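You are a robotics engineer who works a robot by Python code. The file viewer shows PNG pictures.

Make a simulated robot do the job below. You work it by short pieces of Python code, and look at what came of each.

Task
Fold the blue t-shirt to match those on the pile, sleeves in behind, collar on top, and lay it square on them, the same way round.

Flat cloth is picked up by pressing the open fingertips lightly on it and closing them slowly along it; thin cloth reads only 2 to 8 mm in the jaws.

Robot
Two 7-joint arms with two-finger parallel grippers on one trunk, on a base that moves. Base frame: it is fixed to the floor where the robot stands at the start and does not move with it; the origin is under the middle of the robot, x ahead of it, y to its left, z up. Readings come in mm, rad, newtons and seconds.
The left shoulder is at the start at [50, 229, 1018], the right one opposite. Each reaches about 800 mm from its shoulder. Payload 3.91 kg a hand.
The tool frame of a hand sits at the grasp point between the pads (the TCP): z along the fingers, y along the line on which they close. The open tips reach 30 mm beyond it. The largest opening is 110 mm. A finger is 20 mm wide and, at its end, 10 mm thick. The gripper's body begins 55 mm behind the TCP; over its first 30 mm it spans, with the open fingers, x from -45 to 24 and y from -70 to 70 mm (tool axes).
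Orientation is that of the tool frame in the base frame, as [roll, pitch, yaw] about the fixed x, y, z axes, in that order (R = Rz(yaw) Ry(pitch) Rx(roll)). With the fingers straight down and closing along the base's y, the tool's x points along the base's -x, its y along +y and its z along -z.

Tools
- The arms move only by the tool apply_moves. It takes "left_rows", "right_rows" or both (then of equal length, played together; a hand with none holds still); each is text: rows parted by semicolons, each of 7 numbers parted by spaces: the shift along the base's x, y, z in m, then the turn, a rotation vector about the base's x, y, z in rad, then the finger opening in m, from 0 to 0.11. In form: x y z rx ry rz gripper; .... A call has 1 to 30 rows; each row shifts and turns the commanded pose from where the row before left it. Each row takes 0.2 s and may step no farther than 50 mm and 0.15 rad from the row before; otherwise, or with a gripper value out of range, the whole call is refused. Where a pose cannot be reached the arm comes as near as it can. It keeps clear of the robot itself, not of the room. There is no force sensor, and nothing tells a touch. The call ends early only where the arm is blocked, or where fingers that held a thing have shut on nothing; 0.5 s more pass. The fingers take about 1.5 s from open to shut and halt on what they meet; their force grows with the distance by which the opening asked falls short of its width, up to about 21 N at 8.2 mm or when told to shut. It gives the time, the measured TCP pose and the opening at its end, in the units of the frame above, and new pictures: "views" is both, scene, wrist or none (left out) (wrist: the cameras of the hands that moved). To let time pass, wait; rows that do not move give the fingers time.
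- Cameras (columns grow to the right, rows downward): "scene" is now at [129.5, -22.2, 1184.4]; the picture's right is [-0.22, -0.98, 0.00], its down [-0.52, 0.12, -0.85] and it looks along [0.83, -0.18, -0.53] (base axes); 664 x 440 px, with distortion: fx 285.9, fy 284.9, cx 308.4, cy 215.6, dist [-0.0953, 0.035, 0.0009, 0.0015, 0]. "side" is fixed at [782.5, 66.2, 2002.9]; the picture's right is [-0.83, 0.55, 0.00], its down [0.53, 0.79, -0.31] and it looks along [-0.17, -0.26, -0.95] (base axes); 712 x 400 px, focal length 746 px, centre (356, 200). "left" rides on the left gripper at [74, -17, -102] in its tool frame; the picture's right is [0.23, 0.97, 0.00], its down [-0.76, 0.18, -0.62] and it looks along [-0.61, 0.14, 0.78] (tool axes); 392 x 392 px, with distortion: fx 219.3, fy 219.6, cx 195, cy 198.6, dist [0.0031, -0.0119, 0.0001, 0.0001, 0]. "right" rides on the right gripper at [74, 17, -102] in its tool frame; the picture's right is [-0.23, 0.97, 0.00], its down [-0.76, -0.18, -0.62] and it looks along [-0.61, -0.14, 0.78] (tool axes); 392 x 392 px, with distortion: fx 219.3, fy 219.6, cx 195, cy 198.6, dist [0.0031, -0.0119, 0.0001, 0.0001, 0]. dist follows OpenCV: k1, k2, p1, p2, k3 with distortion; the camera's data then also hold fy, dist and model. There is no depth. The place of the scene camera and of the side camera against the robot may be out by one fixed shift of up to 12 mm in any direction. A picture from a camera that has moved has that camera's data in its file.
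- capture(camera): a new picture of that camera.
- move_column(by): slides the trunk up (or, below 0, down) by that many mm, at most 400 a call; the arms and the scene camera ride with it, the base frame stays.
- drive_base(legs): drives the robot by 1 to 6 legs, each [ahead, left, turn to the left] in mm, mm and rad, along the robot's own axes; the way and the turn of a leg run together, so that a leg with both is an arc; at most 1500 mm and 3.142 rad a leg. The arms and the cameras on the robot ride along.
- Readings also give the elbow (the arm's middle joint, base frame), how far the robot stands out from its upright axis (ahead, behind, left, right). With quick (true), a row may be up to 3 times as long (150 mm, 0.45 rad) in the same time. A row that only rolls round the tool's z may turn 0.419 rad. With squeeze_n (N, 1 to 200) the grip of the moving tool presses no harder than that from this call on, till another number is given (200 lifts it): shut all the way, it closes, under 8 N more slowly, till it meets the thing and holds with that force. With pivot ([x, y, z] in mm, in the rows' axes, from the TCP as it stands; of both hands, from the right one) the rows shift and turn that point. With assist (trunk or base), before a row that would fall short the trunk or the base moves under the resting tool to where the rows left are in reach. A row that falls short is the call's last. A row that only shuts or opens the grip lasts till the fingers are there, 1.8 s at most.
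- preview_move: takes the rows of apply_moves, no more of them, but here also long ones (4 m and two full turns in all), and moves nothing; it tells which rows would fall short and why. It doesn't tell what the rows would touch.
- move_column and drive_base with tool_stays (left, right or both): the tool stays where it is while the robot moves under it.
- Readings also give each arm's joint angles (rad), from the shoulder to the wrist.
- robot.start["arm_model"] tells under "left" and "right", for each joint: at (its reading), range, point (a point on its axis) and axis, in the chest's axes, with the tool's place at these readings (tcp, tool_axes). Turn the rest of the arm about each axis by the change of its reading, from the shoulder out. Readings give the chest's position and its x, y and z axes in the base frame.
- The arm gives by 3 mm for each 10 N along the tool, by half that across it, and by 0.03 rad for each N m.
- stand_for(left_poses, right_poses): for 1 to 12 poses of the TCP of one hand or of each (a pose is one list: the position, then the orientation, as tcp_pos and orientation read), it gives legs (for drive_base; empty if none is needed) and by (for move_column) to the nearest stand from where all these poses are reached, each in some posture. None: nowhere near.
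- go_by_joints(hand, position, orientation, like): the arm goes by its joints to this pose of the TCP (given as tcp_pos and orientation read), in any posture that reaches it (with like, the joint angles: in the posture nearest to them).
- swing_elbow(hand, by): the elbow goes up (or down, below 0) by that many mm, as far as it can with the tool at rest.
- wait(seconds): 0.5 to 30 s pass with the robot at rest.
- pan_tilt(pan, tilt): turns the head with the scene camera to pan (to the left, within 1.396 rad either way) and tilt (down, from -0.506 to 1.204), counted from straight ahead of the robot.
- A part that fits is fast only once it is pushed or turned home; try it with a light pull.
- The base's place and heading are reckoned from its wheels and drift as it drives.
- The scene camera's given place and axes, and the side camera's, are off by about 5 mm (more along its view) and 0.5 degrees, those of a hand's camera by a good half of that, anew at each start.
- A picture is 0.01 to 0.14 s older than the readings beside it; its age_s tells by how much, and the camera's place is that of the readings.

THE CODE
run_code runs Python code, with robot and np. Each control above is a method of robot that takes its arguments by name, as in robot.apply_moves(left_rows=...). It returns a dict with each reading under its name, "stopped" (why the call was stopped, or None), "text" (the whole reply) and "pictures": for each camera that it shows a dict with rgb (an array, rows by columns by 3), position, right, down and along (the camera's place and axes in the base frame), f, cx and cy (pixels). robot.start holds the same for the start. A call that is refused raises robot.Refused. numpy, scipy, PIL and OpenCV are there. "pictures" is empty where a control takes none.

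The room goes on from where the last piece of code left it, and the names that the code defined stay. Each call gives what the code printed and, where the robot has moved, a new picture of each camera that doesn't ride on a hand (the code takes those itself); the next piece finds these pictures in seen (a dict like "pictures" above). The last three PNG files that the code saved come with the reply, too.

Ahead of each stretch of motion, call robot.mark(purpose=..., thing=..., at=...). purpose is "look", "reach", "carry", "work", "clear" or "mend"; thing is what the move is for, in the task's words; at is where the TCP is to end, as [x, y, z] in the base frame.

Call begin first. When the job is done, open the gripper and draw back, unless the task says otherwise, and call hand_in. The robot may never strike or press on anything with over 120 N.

Request:
begin()

```text
The code runs in /workdir/runs/start0.
time_s: 0.0
left_tcp_pos: [451.0, 60.5, 1064.1]
left_orientation: [-3.14, 0.003, -3.136]
left_grip_width: 110.0
left_joint angles: [2.253, 0.319, -1.796, 1.391, -0.941, 1.695, -2.1]
left_elbow: [286.0, 307.9, 1204.2]
right_tcp_pos: [344.2, -232.7, 1061.2]
right_orientation: [-3.14, -0.009, 3.141]
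right_grip_width: 110.0
right_joint angles: [2.635, 0.899, -2.065, 1.946, -0.859, 1.724, -2.204]
right_elbow: [158.9, -461.1, 1194.9]
trunk travel left (down, up): [-238.0, 265.0]
robot x, y, heading: [-1.4, -0.0, -0.001]
stands out: [500.0, 300.0, 370.0, 530.0]
chest position: [0.0, -0.2, 1018.3]
chest axes: [[1.0, 0.0, 0.0], [0.0, 1.0, 0.0], [0.0, 0.0, 1.0]]
head pan, tilt: [-0.218, 0.564]
at 0 s; pictures: scene, side
```

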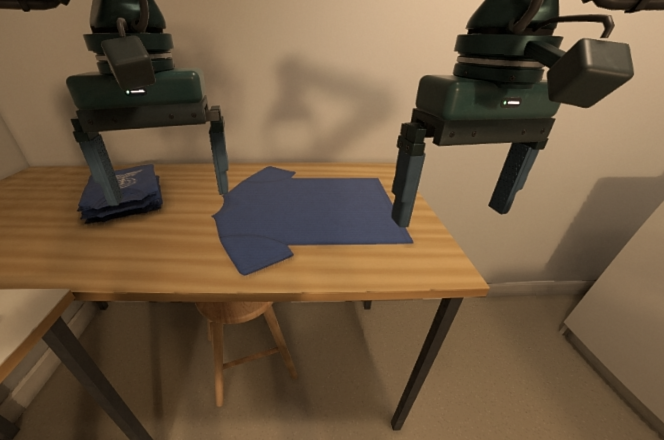

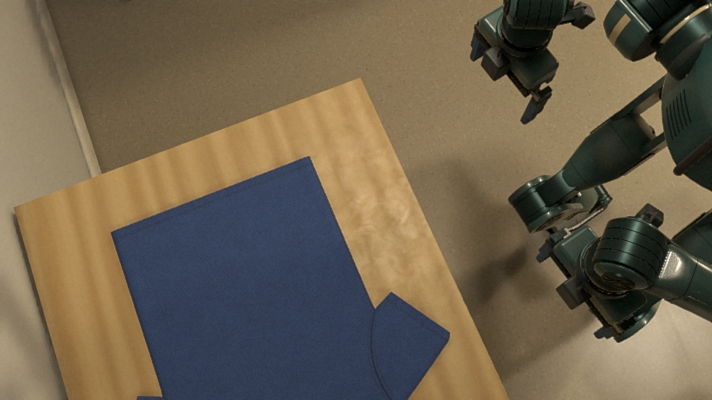

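```python
import cv2, json
from PIL import Image
s=robot.start
print(s.keys())
for k,v in s['pictures'].items():
    print(k,{a:(b if a!='rgb' else b.shape) for a,b in v.items()})
print(s['arm_model'])
print(s['text'])
def save(rgb,name,sc=2,crop=None):
    im=Image.fromarray(rgb)
    if crop: im=im.crop(crop)
    im=im.resize((int(im.width*sc),int(im.height*sc)),Image.LANCZOS); im.save(name)
save(s['pictures']['scene']['rgb'],'a.png',4,(40,130,440,310))
l=robot.capture(camera='left'); r=robot.capture(camera='right')
print(l.keys())
save(l['pictures']['left']['rgb'],'b.png',2);save(r['pictures']['right']['rgb'],'c.png',2)
print({a:(b if a!='rgb' else b.shape) for a,b in l['pictures']['left'].items()})
```

```text
dict_keys(['stopped', 'text', 'time_s', 'left_tcp_pos', 'left_orientation', 'left_grip_width', 'left_joint angles', 'left_elbow', 'right_tcp_pos', 'right_orientation', 'right_grip_width', 'right_joint angles', 'right_elbow', 'trunk travel left (down, up)', 'robot x, y, heading', 'stands out', 'chest position', 'chest axes', 'head pan, tilt', 'pictures', 'arm_model'])
scene {'position': array([ 129.5,  -22.2, 1184.4]), 'right': array([-0.2165, -0.9763,  0.    ]), 'down': array([-0.5217,  0.1157, -0.8453]), 'along': array([ 0.8252, -0.183 , -0.5343]), 'f': 285.9, 'cx': 308.4, 'cy': 215.6, 'fy': 284.9, 'dist': array([-0.0953,  0.035 ,  0.0009,  0.0015,  0.    ]), 'model': 'radial', 'age_s': 0.032, 'rgb': (440, 664, 3)}
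right {'position': array([ 271. , -215.6, 1163.7]), 'right': array([ 0.2276,  0.9737, -0.0042]), 'down': array([ 0.7668, -0.1765,  0.6172]), 'along': array([ 0.6002, -0.1437, -0.7868]), 'f': 219.3, 'cx': 195.0, 'cy': 198.6, 'fy': 219.6, 'dist': array([ 0.0031, -0.0119,  0.0001,  0.0001,  0.    ]), 'model': 'radial', 'age_s': 0.04, 'rgb': (392, 392, 3)}
left {'position': array([ 377.4,   42.4, 1166. ]), 'right': array([-0.2322,  0.9727, -0.0027]), 'down': array([0.7586, 0.1828, 0.6254]), 'along': array([ 0.6088,  0.1432, -0.7803]), 'f': 219.3, 'cx': 195.0, 'cy': 198.6, 'fy': 219.6, 'dist': array([ 0.0031, -0.0119,  0.0001,  0.0001,  0.    ]), 'model': 'radial', 'age_s': 0.025, 'rgb': (392, 392, 3)}
side {'position': array([ 782.5,   66.2, 2002.9]), 'right': array([-0.8329,  0.5534,  0.    ]), 'down': array([ 0.526 ,  0.7916, -0.311 ]), 'along': array([-0.1721, -0.2591, -0.9504]), 'f': 746.4, 'cx': 356.0, 'cy': 200.0, 'age_s': 0.028, 'rgb': (400, 712, 3)}
{'left': {'at': [2.25339, 0.31887, -1.79664, 1.39015, -0.94126, 1.69419, -2.09911], 'range': [[-1.15192, 2.96706], [-0.40143, 2.56563], [-2.56563, 2.56563], [0.03491, 2.51327], [-2.86234, 2.86234], [-2.00713, 2.00713], [-3.00197, 3.00197]], 'point': [[50.0, 164.6, 0.0], [50.0, 229.0, 0.0], [118.5, 258.2, 55.7], [286.0, 307.7, 186.1], [347.6, 235.2, 209.9], [450.5, 60.9, 235.7], [450.7, 60.8, 180.7]], 'axis': [[0.0, -1.0, 0.0], [-0.6308, 0.0, 0.7759], [-0.7368, -0.3135, -0.599], [0.5603, 0.2126, -0.8005], [-0.5045, 0.8541, -0.1263], [0.8609, 0.5088, 0.0021], [-0.0035, 0.0016, 1.0]], 'slides': [False, False, False, False, False, False, False], 'tcp': [451.1, 60.6, 45.7], 'tool_axes': [[-1.0, -0.0054, -0.0035], [-0.0054, 1.0, -0.0017], [0.0035, -0.0016, -1.0]]}, 'right': {'at': [2.63492, 0.89832, -2.06542, 1.94587, -0.85783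, 1.72421, -2.20453], 'range': [[-1.15192, 2.96706], [-0.40143, 2.56563], [-2.56563, 2.56563], [0.03491, 2.51327], [-2.86234, 2.86234], [-2.00713, 2.00713], [-3.00197, 3.00197]], 'point': [[50.0, -164.6, 0.0], [50.0, -229.0, 0.0], [78.1, -301.8, 50.6], [158.7, -460.6, 176.3], [226.1, -394.6, 203.2], [345.7, -232.1, 233.0], [345.3, -232.2, 178.0]], 'axis': [[0.0, -1.0, 0.0], [0.8744, 0.0, -0.4853], [0.3023, -0.7823, 0.5446], [-0.5893, 0.2957, 0.7519], [0.5865, 0.7966, 0.1463], [-0.8058, 0.5922, 0.0054], [-0.0082, -0.002, -1.0]], 'slides': [False, False, False, False, False, False, False], 'tcp': [344.2, -232.5, 43.0], 'tool_axes': [[-1.0, 0.0001, 0.0082], [0.0001, 1.0, -0.0021], [-0.0082, -0.002, -1.0]]}}
time_s: 0.0
left_tcp_pos: [451.0, 60.5, 1064.1]
left_orientation: [-3.14, 0.003, -3.136]
left_grip_width: 110.0
left_joint angles: [2.253, 0.319, -1.796, 1.391, -0.941, 1.695, -2.1]
left_elbow: [286.0, 307.9, 1204.2]
right_tcp_pos: [344.2, -232.7, 1061.2]
right_orientation: [-3.14, -0.009, 3.141]
right_grip_width: 110.0
right_joint angles: [2.635, 0.899, -2.065, 1.946, -0.859, 1.724, -2.204]
right_elbow: [158.9, -461.1, 1194.9]
trunk travel left (down, up): [-238.0, 265.0]
robot x, y, heading: [-1.4, -0.0, -0.001]
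stands out: [500.0, 300.0, 370.0, 530.0]
chest position: [0.0, -0.2, 1018.3]
chest axes: [[1.0, 0.0, 0.0], [0.0, 1.0, 0.0], [0.0, 0.0, 1.0]]
head pan, tilt: [-0.218, 0.564]
dict_keys(['stopped', 'text', 'taken', 'pictures'])
{'position': array([ 377.4,   42.4, 1166. ]), 'right': array([-0.2322,  0.9727, -0.0027]), 'down': array([0.7586, 0.1828, 0.6254]), 'along': array([ 0.6088,  0.1432, -0.7803]), 'f': 219.3, 'cx': 195.0, 'cy': 198.6, 'fy': 219.6, 'dist': array([ 0.0031, -0.0119,  0.0001,  0.0001,  0.    ]), 'model': 'radial', 'age_s': 0.025, 'rgb': (392, 392, 3)}
at 0 s; pictures: a.png, b.png, c.png
```

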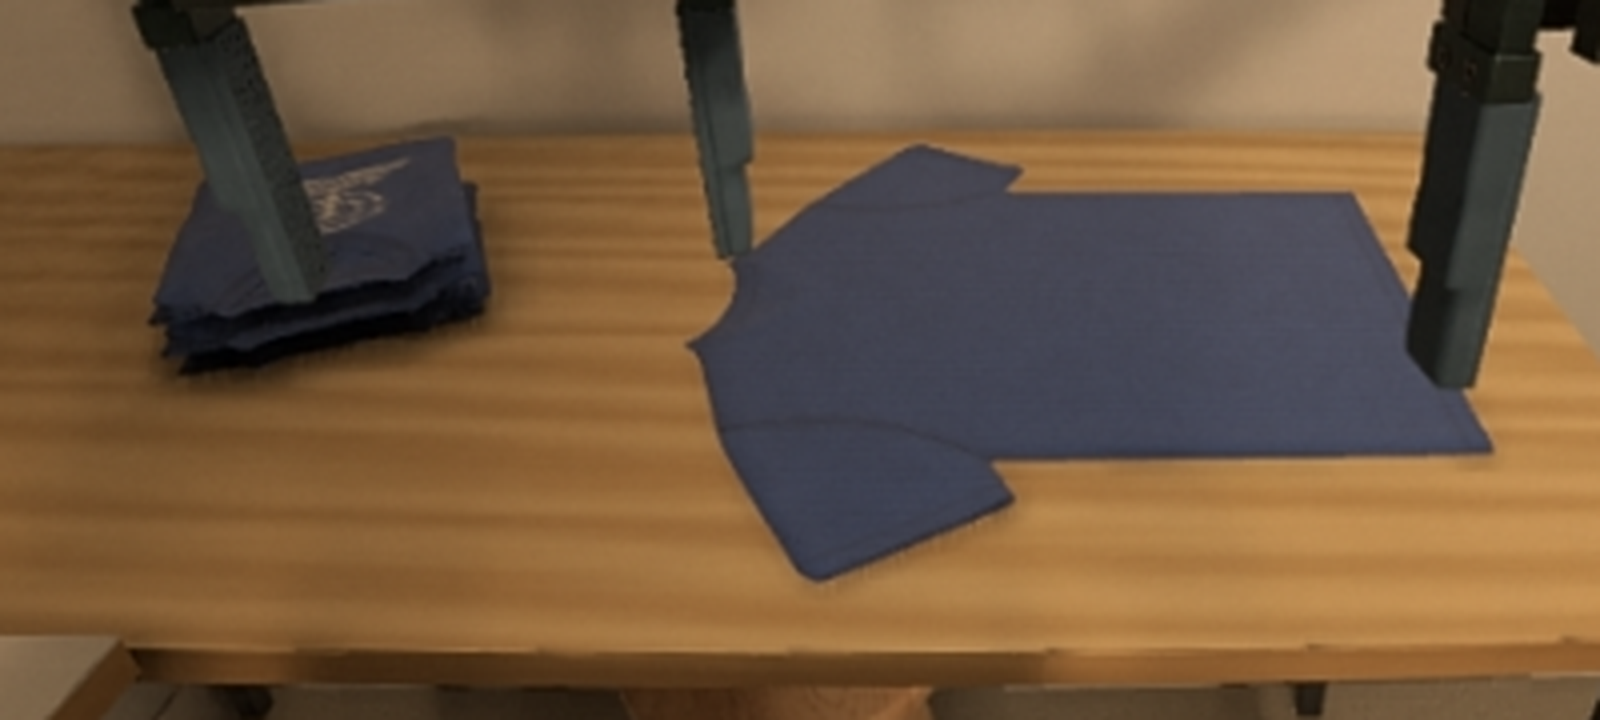

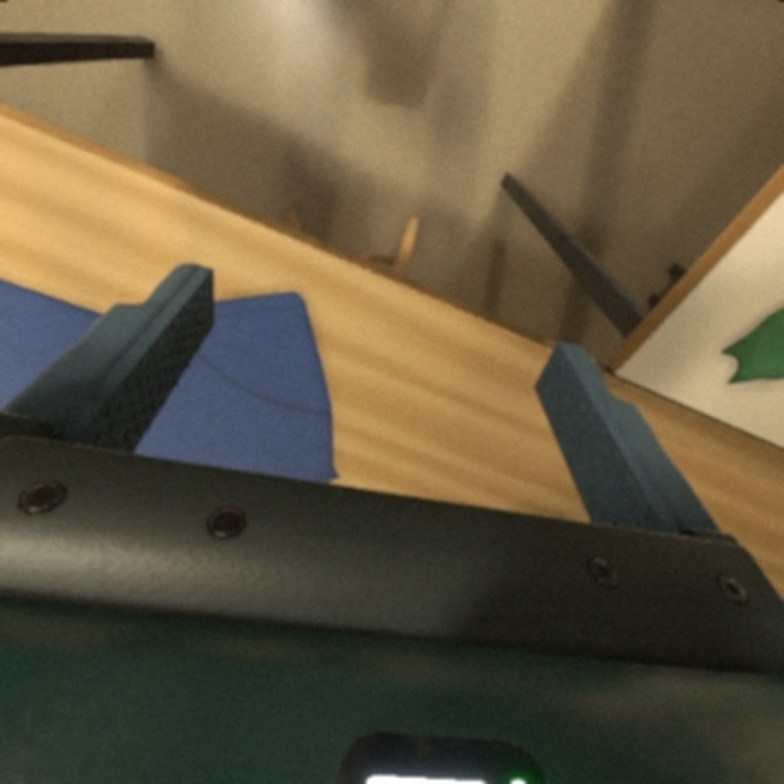

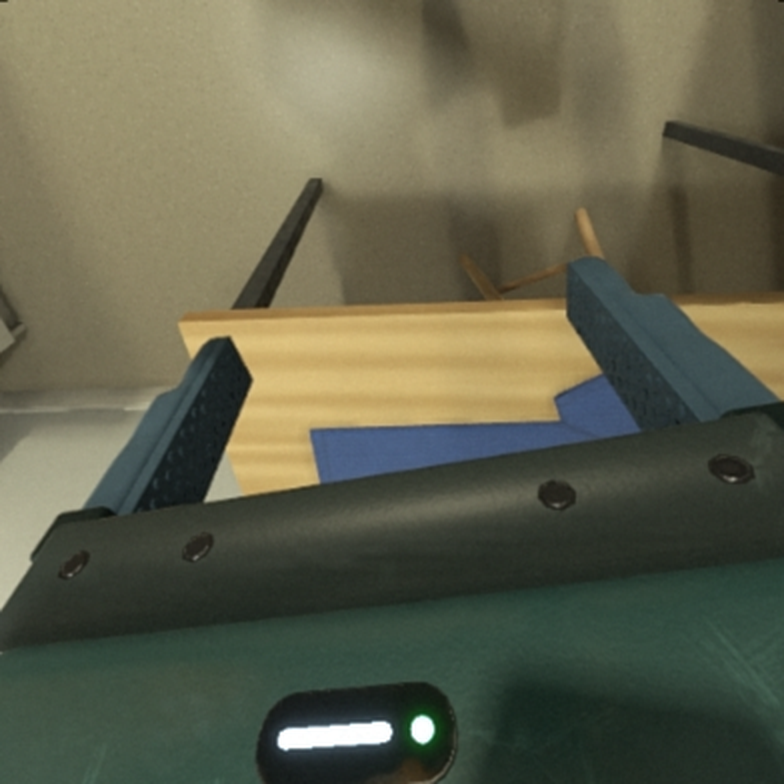

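```python
def ray(c,u,v):
    fx=c['f'];fy=c.get('fy',fx)
    if c.get('dist') is not None:
        K=np.array([[fx,0,c['cx']],[0,fy,c['cy']],[0,0,1.]])
        x,y=cv2.undistortPointsIter(np.array([[[u,v]]],float),K,np.array(c['dist'],float),None,None,(3,100,1e-9))[0,0]
    else: x=(u-c['cx'])/fx;y=(v-c['cy'])/fy
    d=x*np.array(c['right'])+y*np.array(c['down'])+np.array(c['along'])
    return np.array(c['position'],float),d/np.linalg.norm(d)
def hit(c,u,v,z):
    p,d=ray(c,u,v);return p+d*(z-p[2])/d[2]
def tri(*obs):
    A=np.zeros((3,3));b=np.zeros(3);R=[ray(*o) for o in obs]
    for p,d in R:
        M=np.eye(3)-np.outer(d,d);A+=M;b+=M@p
    X=np.linalg.solve(A,b)
    return X.round(1),[round(np.linalg.norm(np.cross(X-p,d)),1) for p,d in R]
def proj(c,P):
    P=np.asarray(P,float)-np.array(c['position'])
    z=P@np.array(c['along']);x=P@np.array(c['right'])/z;y=P@np.array(c['down'])/z
    if c.get('dist') is not None:
        k1,k2,p1,p2,k3=c['dist'];r2=x*x+y*y;g=1+k1*r2+k2*r2*r2+k3*r2**3
        x,y=x*g+2*p1*x*y+p2*(r2+2*x*x),y*g+p1*(r2+2*y*y)+2*p2*x*y
    return np.stack([c['cx']+c['f']*x,c['cy']+c.get('fy',c['f'])*y],-1)
P0=s['pictures'];sc=P0['scene'];sd=P0['side'];cl=P0['left'];cr=P0['right']
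def S(x,y): return (sc,40+x/4-.375,130+y/4-.375)
print('table corner',tri((sc,488.5,288.5),(sd,360,79),(cr,89,161)))
print('hem near',tri(S(1495,452),(sd,310.5,156.5),(cr,155,214.5)))
print('hem far',tri(S(1353,193),(sd,111,232)))
print('sleeve near low',tri(S(1015,498),(sd,391,292),(cr,277,198.5)))
print('sleeve near top',tri(S(815,583),(sd,450,334),(cl,150,146)))
print('armpit',tri(S(992,461),(sd,375,309),(cr,280,210)))
save(sd['rgb'],'a.png',2)
save(sc['rgb'],'b.png',8,(60,150,190,235))
```

```text
table corner (array([ 426.5, -460.8,  773.5]), [np.float64(7.7), np.float64(2.5), np.float64(9.0)])
hem near (array([ 585. , -379.4,  782. ]), [np.float64(6.2), np.float64(2.2), np.float64(7.5)])
hem far (array([ 940.6, -447. ,  778.9]), [np.float64(3.4), np.float64(3.4)])
sleeve near low (array([ 604.2, -101.3,  780.2]), [np.float64(7.2), np.float64(2.6), np.float64(7.0)])
sleeve near top (array([563.5,   8.6, 787.2]), [np.float64(8.3), np.float64(1.6), np.float64(9.4)])
armpit (array([641.9, -93.8, 778.2]), [np.float64(6.5), np.float64(2.7), np.float64(7.3)])
at 0 s; pictures: a.png, b.png
```

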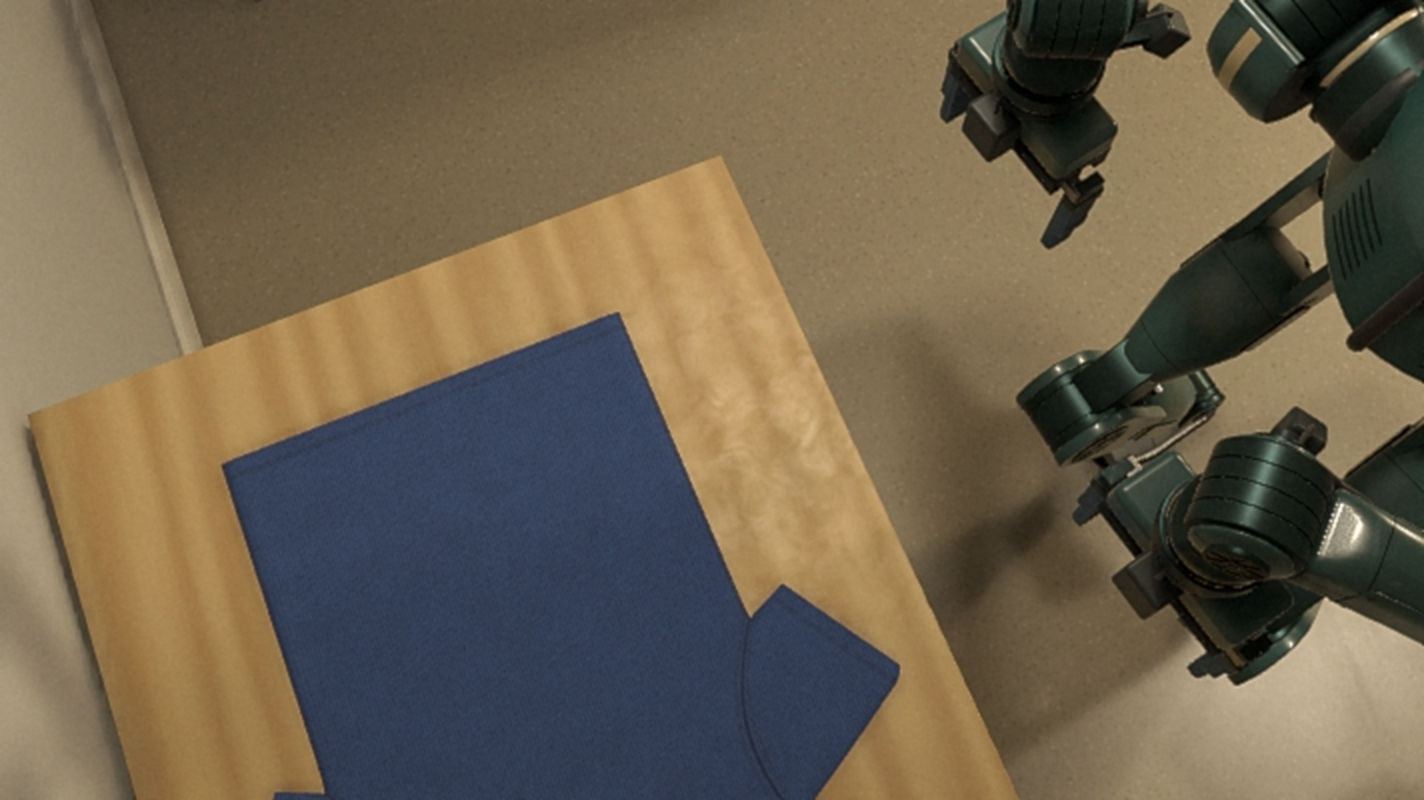

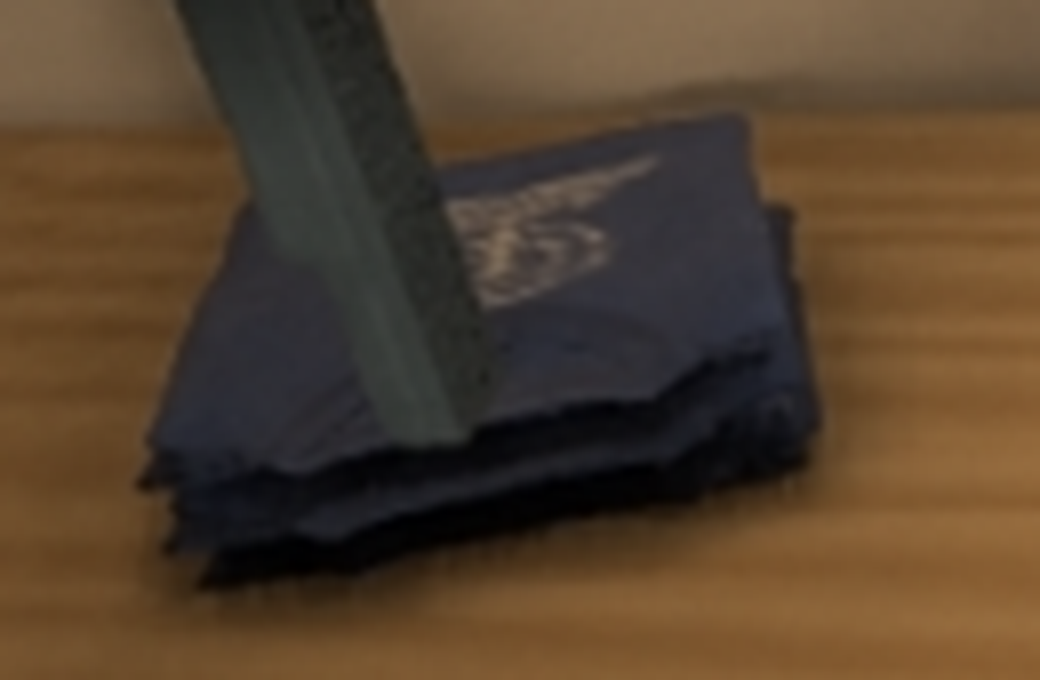

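```python
def topview(c,z,x0,x1,y0,y1,res=1.0,name=None,grid=50,gain=1.0,marks=()):
    # picture: up = +x, left = +y
    xs=np.arange(x1,x0,-res);ys=np.arange(y1,y0,-res)
    X,Y=np.meshgrid(xs,ys,indexing='ij')
    P=np.stack([X,Y,np.full_like(X,z)],-1)
    uv=proj(c,P).astype(np.float32)
    bad=((P-np.array(c['position']))@np.array(c['along']))<1
    im=cv2.remap(c['rgb'],uv[...,0],uv[...,1],cv2.INTER_CUBIC);im[bad]=0
    im=np.clip(im*float(gain),0,255).astype(np.uint8)
    if grid:
        ov=im.copy()
        for x in range(int(np.ceil(x0/grid)*grid),int(x1),grid):
            r=int((x1-x)/res);cv2.line(ov,(0,r),(im.shape[1],r),(255,255,255),1);cv2.putText(im,str(x),(2,r-2),0,.4,(255,255,0),1);cv2.putText(ov,str(x),(2,r-2),0,.4,(255,255,0),1)
        for y in range(int(np.ceil(y0/grid)*grid),int(y1),grid):
            q=int((y1-y)/res);cv2.line(ov,(q,0),(q,im.shape[0]),(255,255,255),1);cv2.putText(im,str(y),(q+2,12),0,.4,(255,255,0),1);cv2.putText(ov,str(y),(q+2,12),0,.4,(255,255,0),1)
        im=cv2.addWeighted(im,.8,ov,.2,0)
    for m in marks: cv2.circle(im,(int((y1-m[1])/res),int((x1-m[0])/res)),4,(255,0,0),1)
    if name: Image.fromarray(im).save(name)
    return im
topview(sc,777,300,1300,-650,950,1.0,'a.png',gain=1.4)
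topview(sd,777,300,1300,-650,350,1.0,'b.png')
for n,p in dict(hn=(1495,452),hf=(1353,193),apn=(992,461),sln=(1015,498),stn=(815,583),shn=(722,432),nn=(690,345),nf=(733,262),shf=(810,207),stf=(920,143),slf=(1023,168),apf=(1005,192)).items():
    print(n,hit(*S(*p),777).round())
def Q(x,y): return (sc,60+x/8-.44,150+y/8-.44)
for z in (800,815,830):
  print(z,[hit(*Q(*p),z).round()[:2] for p in [(148,445),(790,325),(748,115),(250,200)]])
print([hit(*Q(*p),777).round()[:2] for p in [(198,588),(810,462)]])
```

```text
hn [ 589. -376.  777.]
hf [ 943. -445.  777.]
apn [646. -88. 777.]
sln [610. -95. 777.]
stn [566.  15. 777.]
shn [708.  67. 777.]
nn [814.  92. 777.]
nf [930.  67. 777.]
shf [1015.    7.  777.]
stf [1133.  -97.  777.]
slf [1054. -180.  777.]
apf [1008. -156.  777.]
800 [array([920., 472.]), array([963., 259.]), array([1198.,  329.]), array([1152.,  531.])]
815 [array([889., 453.]), array([931., 248.]), array([1156.,  315.]), array([1112.,  509.])]
830 [array([858., 434.]), array([898., 237.]), array([1115.,  302.]), array([1072.,  487.])]
[array([854., 437.]), array([895., 243.])]
at 0 s; pictures: a.png, b.png
```

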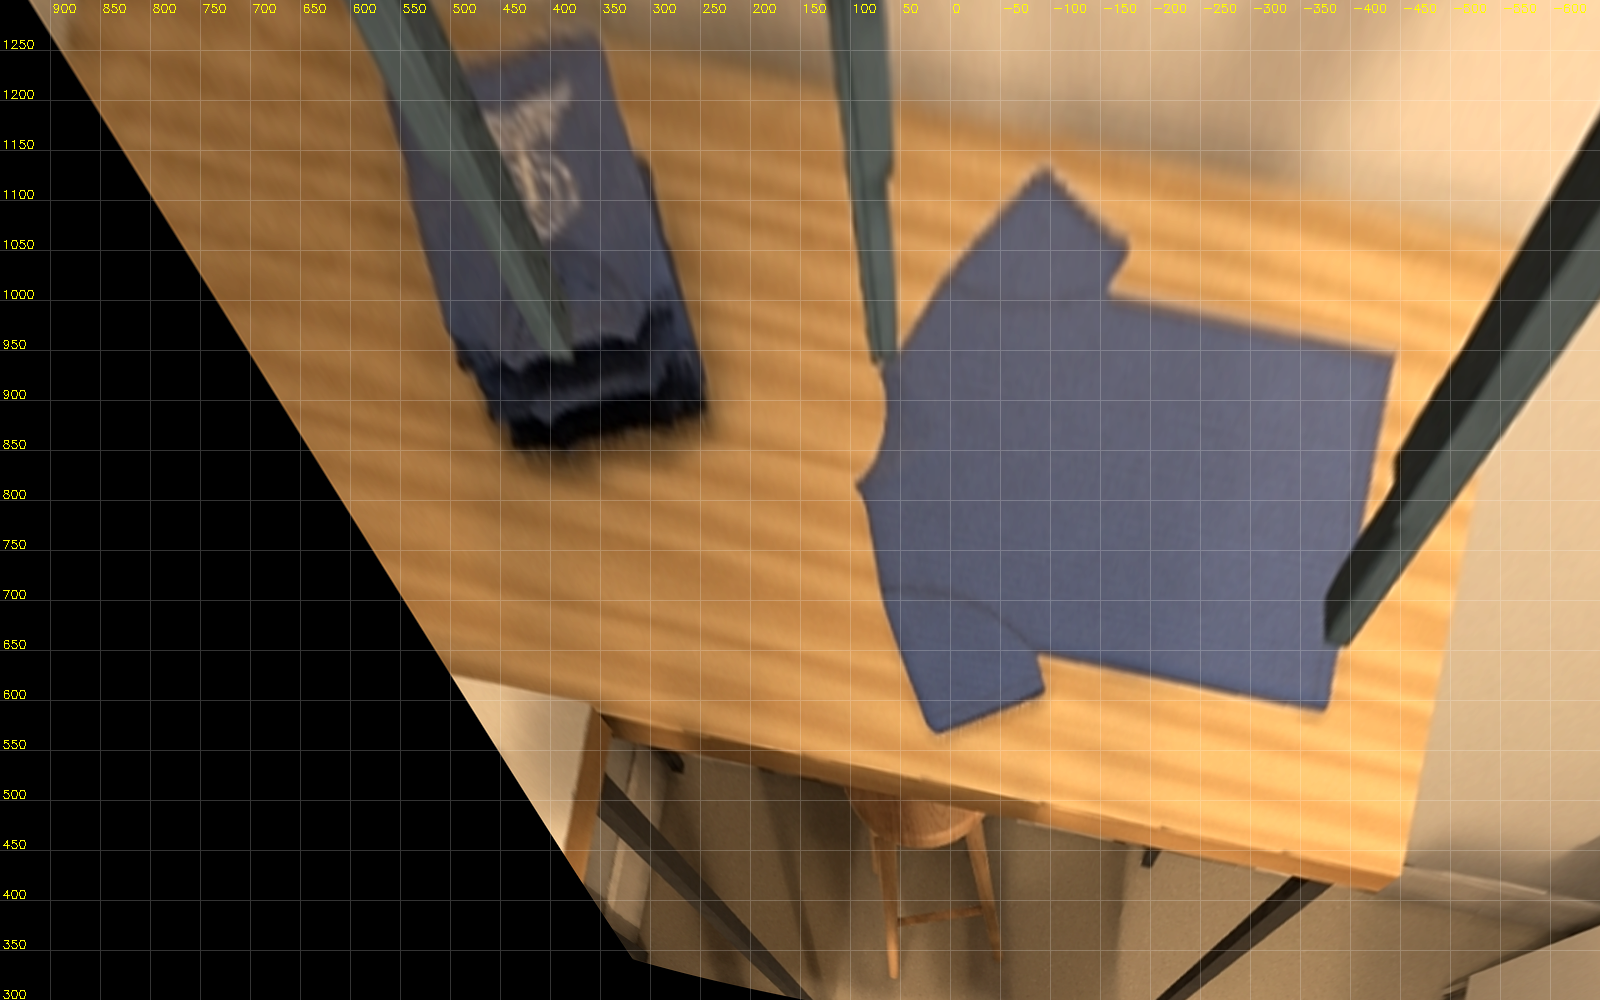

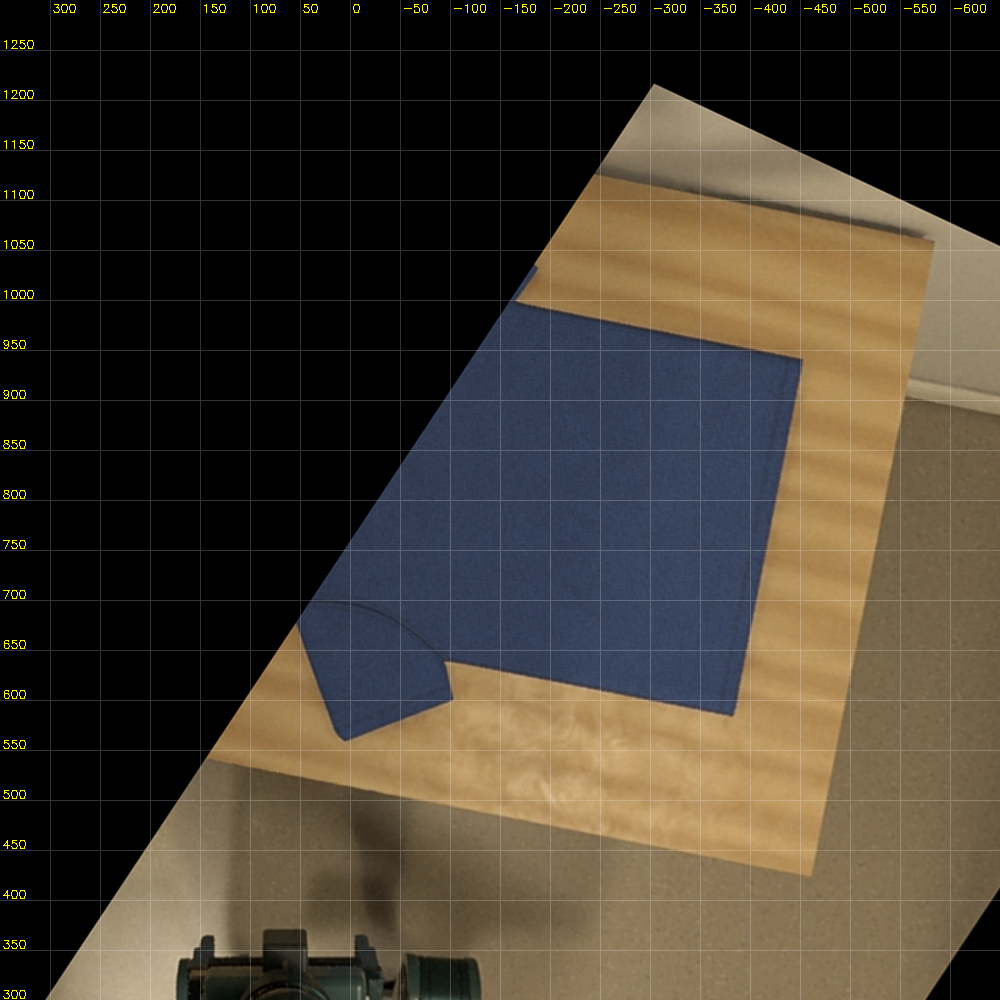

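```python
O=np.array([426.,-461.]);th=np.arctan2(-.189,.982)
ev=np.array([np.cos(th),np.sin(th)]);eu=np.array([-np.sin(th),np.cos(th)])
def T(p): 
    d=np.array(p[:2])-O;return np.array([d@ev,d@eu]).round(1)   # (v depth,u left)
def B(v,u,z=0): return np.r_[O+v*ev+u*eu,z]
for n,p in dict(stool1=(219,406),stool2=(293,376),legR=(396,429),legRb=(367,308)).items():
    h=hit(sc,*p,0);print(n,h.round(),T(h))
for n,c,p in [('stoolL1',cl,(207,108)),('stoolL2',cl,(147,104)),('legR',cl,(77,24)),('leg2',cl,(253,87)),('stoolR1',cr,(291,104)),('stoolR2',cr,(232,128)),('legR',cr,(158,89)),('leg2',cr,(333,64))]:
    h=hit(c,*p,0);print(n,h.round(),T(h))
for p in [(70,290),(0,362),(0,289)]:
    h=hit(sc,*p,777);print('table2',h.round(),T(h))
print('robot',T([0,0]))
save(sc['rgb'],'a.png',4,(0,260,400,440))
from scipy.spatial.transform import Rotation as Ro
def ori(yaw,pitch=0,roll=0):
    # tool down, camera toward robot; yaw about z; pitch>0: fingers lean to point ahead
    R0=np.array([[-1,0,0],[0,1,0],[0,0,-1.]])
    return Ro.from_euler('z',yaw)*Ro.from_euler('y',-pitch)*Ro.from_euler('x',roll)*Ro.from_matrix(R0)
def pose(p,R): return [float(x) for x in p]+[float(x) for x in R.as_euler('xyz')]
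for pit in (0,.4,.7):
    r=robot.stand_for(left_poses=[pose(B(530,520,800),ori(th,pit))],right_poses=[pose(B(490,140,800),ori(th,pit))]);print(pit,r['text'])
```

```text
stool1 [689. 207.   0.] [132.4 706.2]
stool2 [749. -93.   0.] [248.  422.1]
legR [ 471. -422.    0.] [36.8 46.3]
legRb [1018. -529.    0.] [594.4  45.1]
stoolL1 [695. 178.   0.] [143.7 678.6]
stoolL2 [ 747. -123.    0.] [251.5 393. ]
legR [ 493. -441.    0.] [61.9 32.1]
leg2 [549. 369.   0.] [-36.1 838. ]
stoolR1 [679. 180.   0.] [126.8 677.5]
stoolR2 [ 734. -124.    0.] [238.6 388.7]
legR [ 461. -449.    0.] [32.5 18. ]
leg2 [541. 362.   0.] [-42.2 830.1]
table2 [593. 357. 777.] [  9.  834.7]
table2 [452. 390. 777.] [-135.2  840.5]
table2 [625. 499. 777.] [ 14.1 980.2]
robot [-505.4  372.2]
0 legs: None
by: None
0.4 legs: [[375.0, -75.0, 0.0], [0.0, 0.0, -0.262]]
by: 0.0
0.7 legs: [[375.0, -75.0, 0.0], [0.0, 0.0, -0.262]]
by: 0.0
at 0 s; pictures: scene, side, a.png
```

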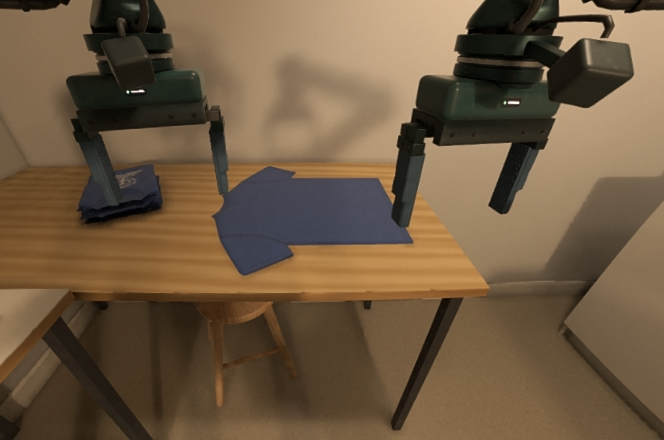

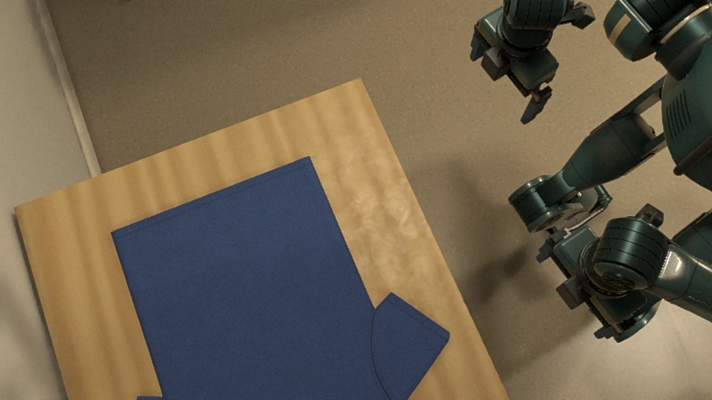

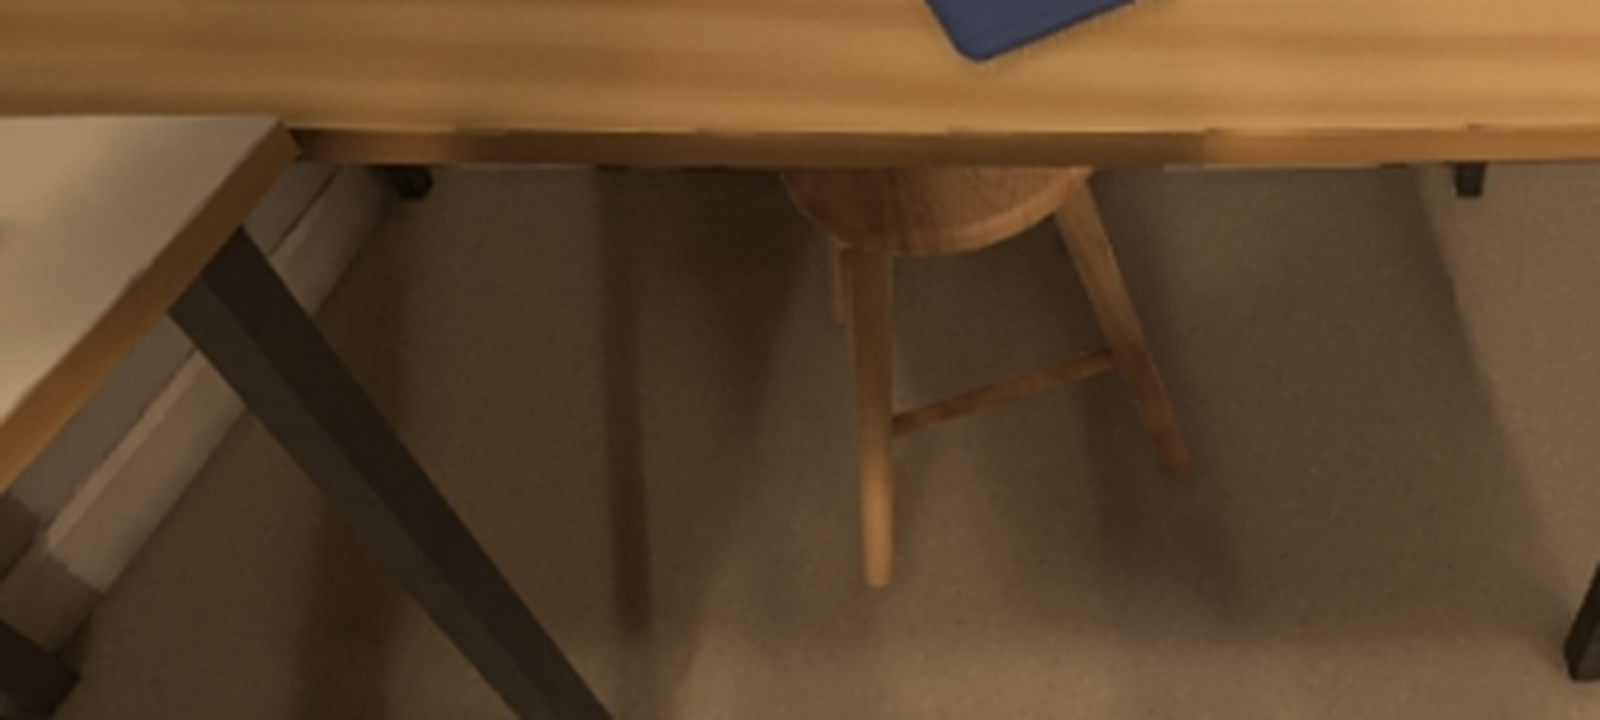

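```python
robot.mark(purpose="look",thing="table edge and own base",at=[451,60,1064])
r=robot.pan_tilt(pan=0.0,tilt=0.95);print(r['text'])
c1=r['pictures']['scene'];save(c1['rgb'],'a.png',2)
print({a:(b if a!='rgb' else b.shape) for a,b in c1.items()})
```

```text
time_s: 1.3
left_tcp_pos: [451.1, 60.5, 1064.1]
left_orientation: [-3.14, 0.003, -3.136]
left_grip_width: 110.0
left_joint angles: [2.253, 0.319, -1.796, 1.389, -0.941, 1.695, -2.1]
left_elbow: [286.0, 307.9, 1204.2]
right_tcp_pos: [344.2, -232.7, 1061.2]
right_orientation: [-3.14, -0.009, 3.141]
right_grip_width: 110.0
right_joint angles: [2.635, 0.899, -2.065, 1.946, -0.859, 1.724, -2.204]
right_elbow: [158.9, -461.1, 1194.9]
trunk travel left (down, up): [-238.0, 265.0]
robot x, y, heading: [-1.4, -0.0, -0.001]
stands out: [500.0, 300.0, 370.0, 530.0]
chest position: [0.0, -0.2, 1018.3]
chest axes: [[1.0, 0.0, 0.0], [0.0, 1.0, 0.0], [0.0, 0.0, 1.0]]
head pan, tilt: [0.0, 0.949]
{'position': array([ 111.1,    0. , 1148.3]), 'right': array([ 8.e-04, -1.e+00,  0.e+00]), 'down': array([-8.132e-01, -7.000e-04, -5.819e-01]), 'along': array([ 5.819e-01,  5.000e-04, -8.132e-01]), 'f': 285.9, 'cx': 308.4, 'cy': 215.6, 'fy': 284.9, 'dist': array([-0.0953,  0.035 ,  0.0009,  0.0015,  0.    ]), 'model': 'radial', 'age_s': 0.024, 'rgb': (440, 664, 3)}
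at 1 s; pictures: scene, side, a.png
```

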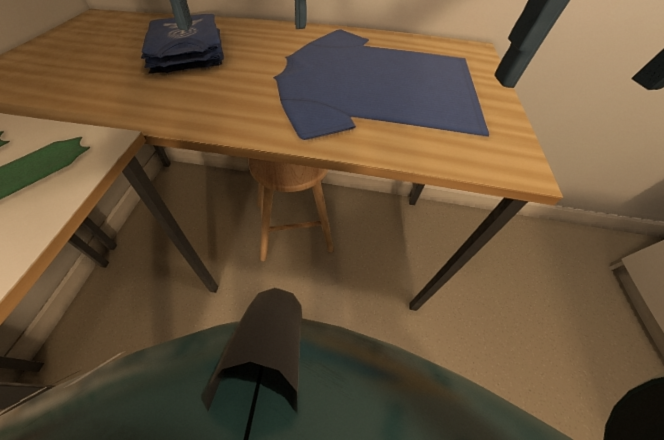

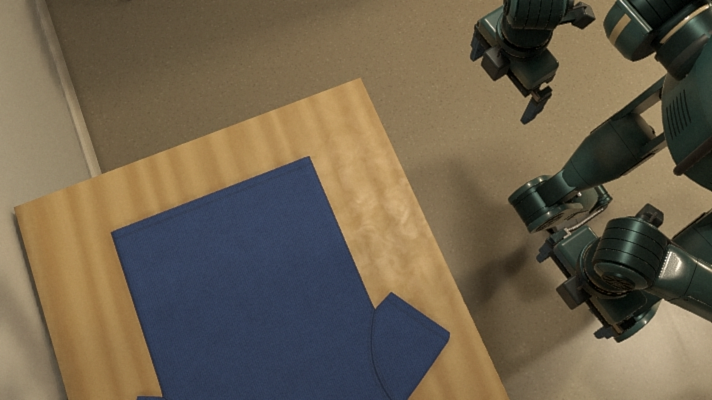

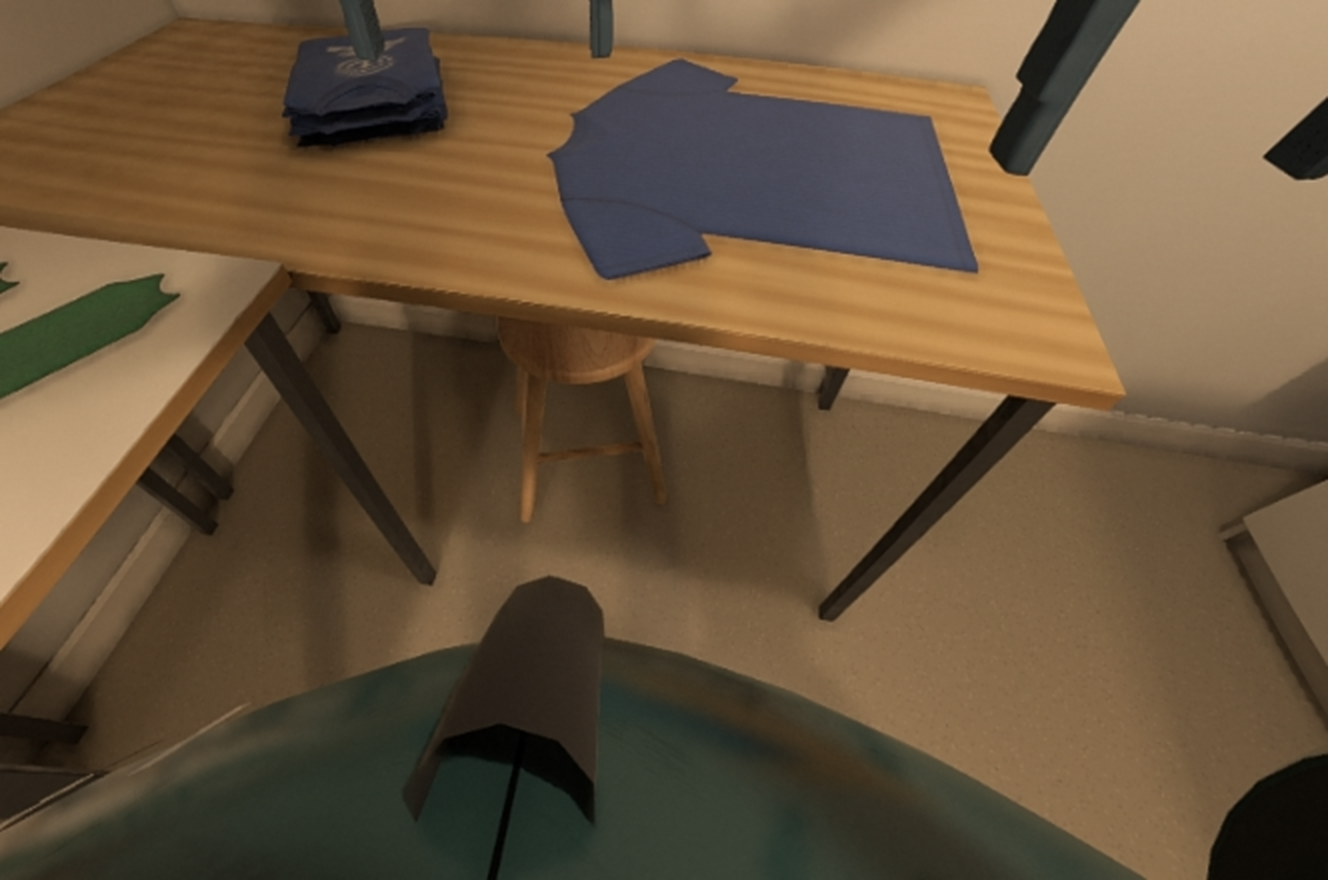

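```python
for z in (800,900,1000,1050):
    print(z,[hit(sd,*p,z).round() for p in [(661,110),(668,150),(676,172),(700,183)]])
print([hit(c1,308,319,z).round() for z in (950,1000,1050)])
save(c1['rgb'],'a.png',10,(130,0,240,85))
topview(c1,828,780,1200,180,600,0.5,'b.png',gain=1.8)
save(sd['rgb'],'c.png',3,(440,0,712,400))
```

```text
800 [array([  24., -103.,  800.]), array([ 64., -38., 800.]), array([ 79.,   0., 800.]), array([ 58.,  38., 800.])]
900 [array([ 87., -89., 900.]), array([123., -30., 900.]), array([138.,   6., 900.]), array([118.,  40., 900.])]
1000 [array([ 150.,  -75., 1000.]), array([ 183.,  -21., 1000.]), array([ 196.,   11., 1000.]), array([ 179.,   43., 1000.])]
1050 [array([ 181.,  -68., 1050.]), array([ 213.,  -17., 1050.]), array([ 225.,   14., 1050.]), array([ 209.,   44., 1050.])]
[array([166.,   0., 950.]), array([ 152.,    0., 1000.]), array([ 138.,    0., 1050.])]
at 1 s; pictures: a.png, b.png, c.png
```

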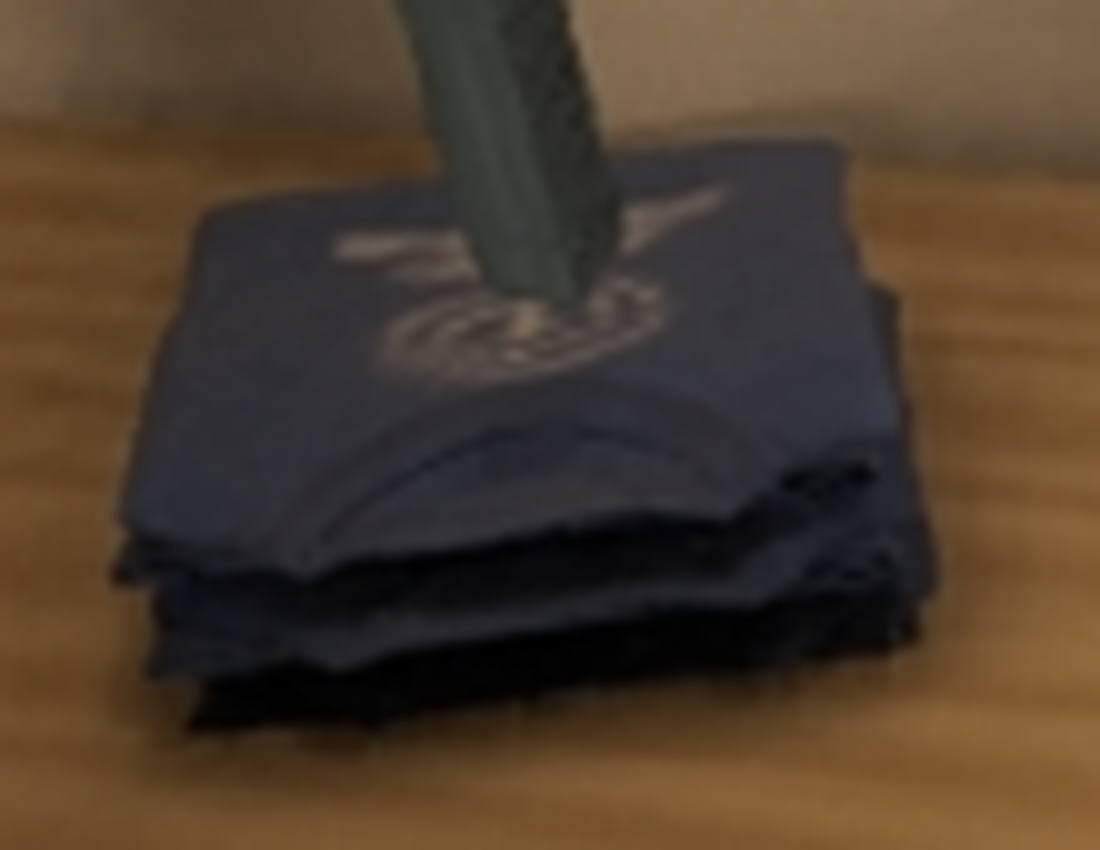

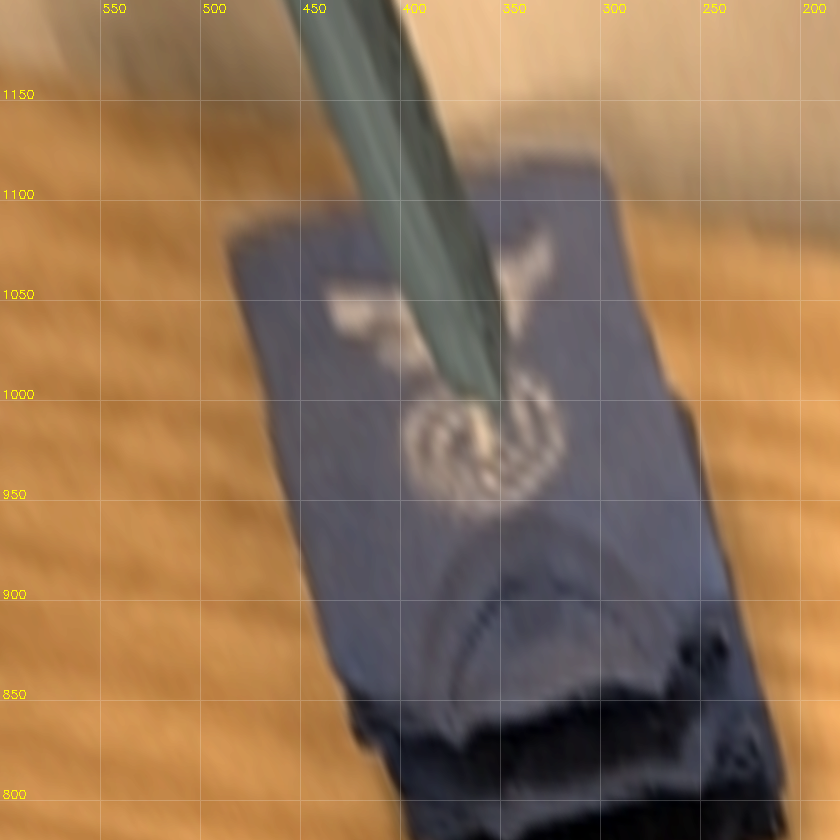

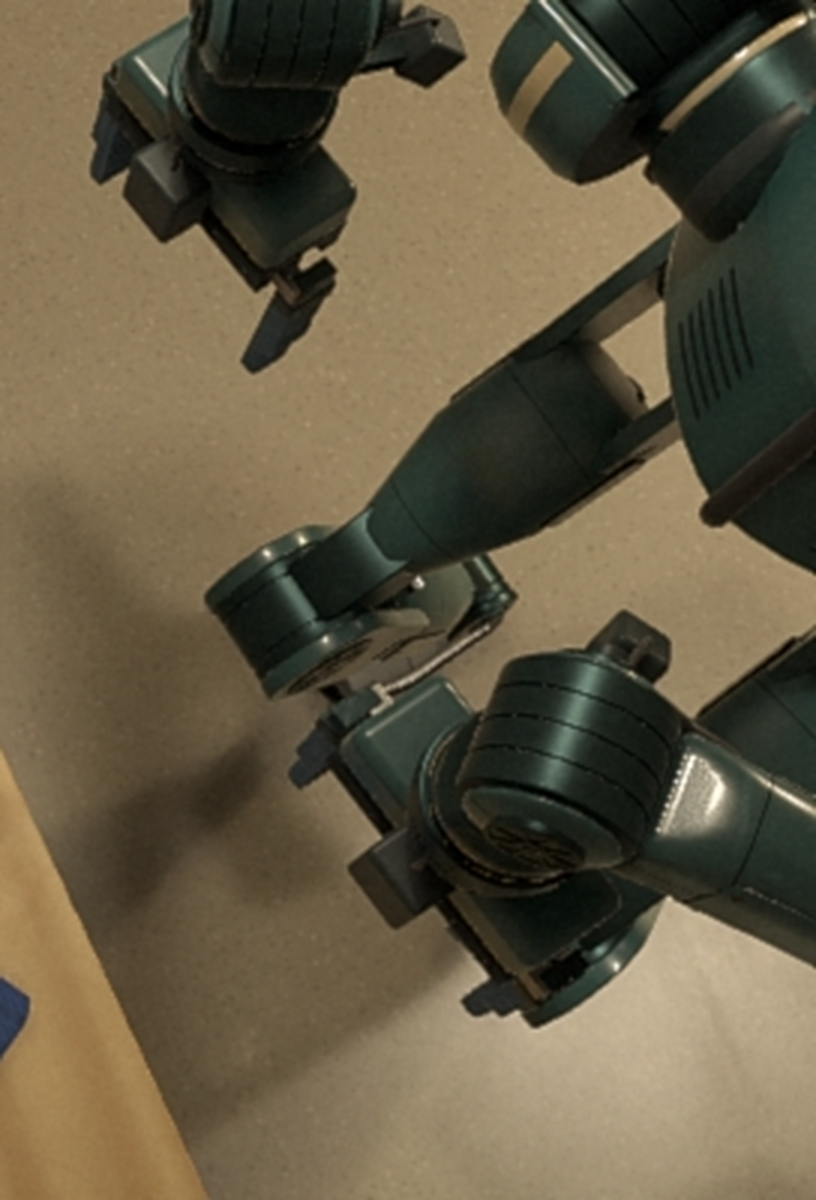

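```python
tgt=B(-200,368)[:2]-np.array([-1.4,0]);dth=th
def arcleg(d,dth):
    if abs(dth)<1e-6: return [float(d[0]),float(d[1]),0.]
    M=np.array([[np.sin(dth),-(1-np.cos(dth))],[1-np.cos(dth),np.sin(dth)]])/dth
    a=np.linalg.solve(M,d);return [float(a[0]),float(a[1]),float(dth)]
leg=arcleg(tgt,dth);print(leg,B(-200,368))
robot.mark(purpose="reach",thing="blue t-shirt",at=[755,-90,1064])
r=robot.drive_base(legs=[leg]);print(r['text'])
c2=r['pictures']['scene'];save(c2['rgb'],'a.png',2)
L=robot.capture(camera='left')['pictures']['left'];R=robot.capture(camera='right')['pictures']['right']
save(np.hstack([L['rgb'],R['rgb']]),'b.png',2)
```

```text
[305.5272536506473, -33.072927460062644, -0.19013936243507212] [299.15485398 -61.83298116   0.        ]
time_s: 3.6
left_tcp_pos: [751.7, -85.4, 1063.9]
left_orientation: [-3.14, 0.004, 2.957]
left_grip_width: 110.0
left_joint angles: [2.253, 0.319, -1.796, 1.391, -0.941, 1.695, -2.1]
left_elbow: [636.0, 188.1, 1204.2]
right_tcp_pos: [591.3, -353.0, 1061.2]
right_orientation: [-3.14, -0.009, 2.951]
right_grip_width: 110.0
right_joint angles: [2.635, 0.899, -2.065, 1.946, -0.859, 1.724, -2.204]
right_elbow: [366.1, -542.0, 1195.0]
trunk travel left (down, up): [-238.0, 265.0]
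robot x, y, heading: [297.7, -61.6, -0.193]
stands out: [500.0, 300.0, 370.0, 530.0]
chest position: [297.4, -59.7, 1018.2]
chest axes: [[0.9819, -0.1897, -0.0002], [0.1897, 0.9819, 0.0001], [0.0001, -0.0001, 1.0]]
head pan, tilt: [0.002, 0.949]
at 4 s; pictures: scene, side, a.png, b.png
```

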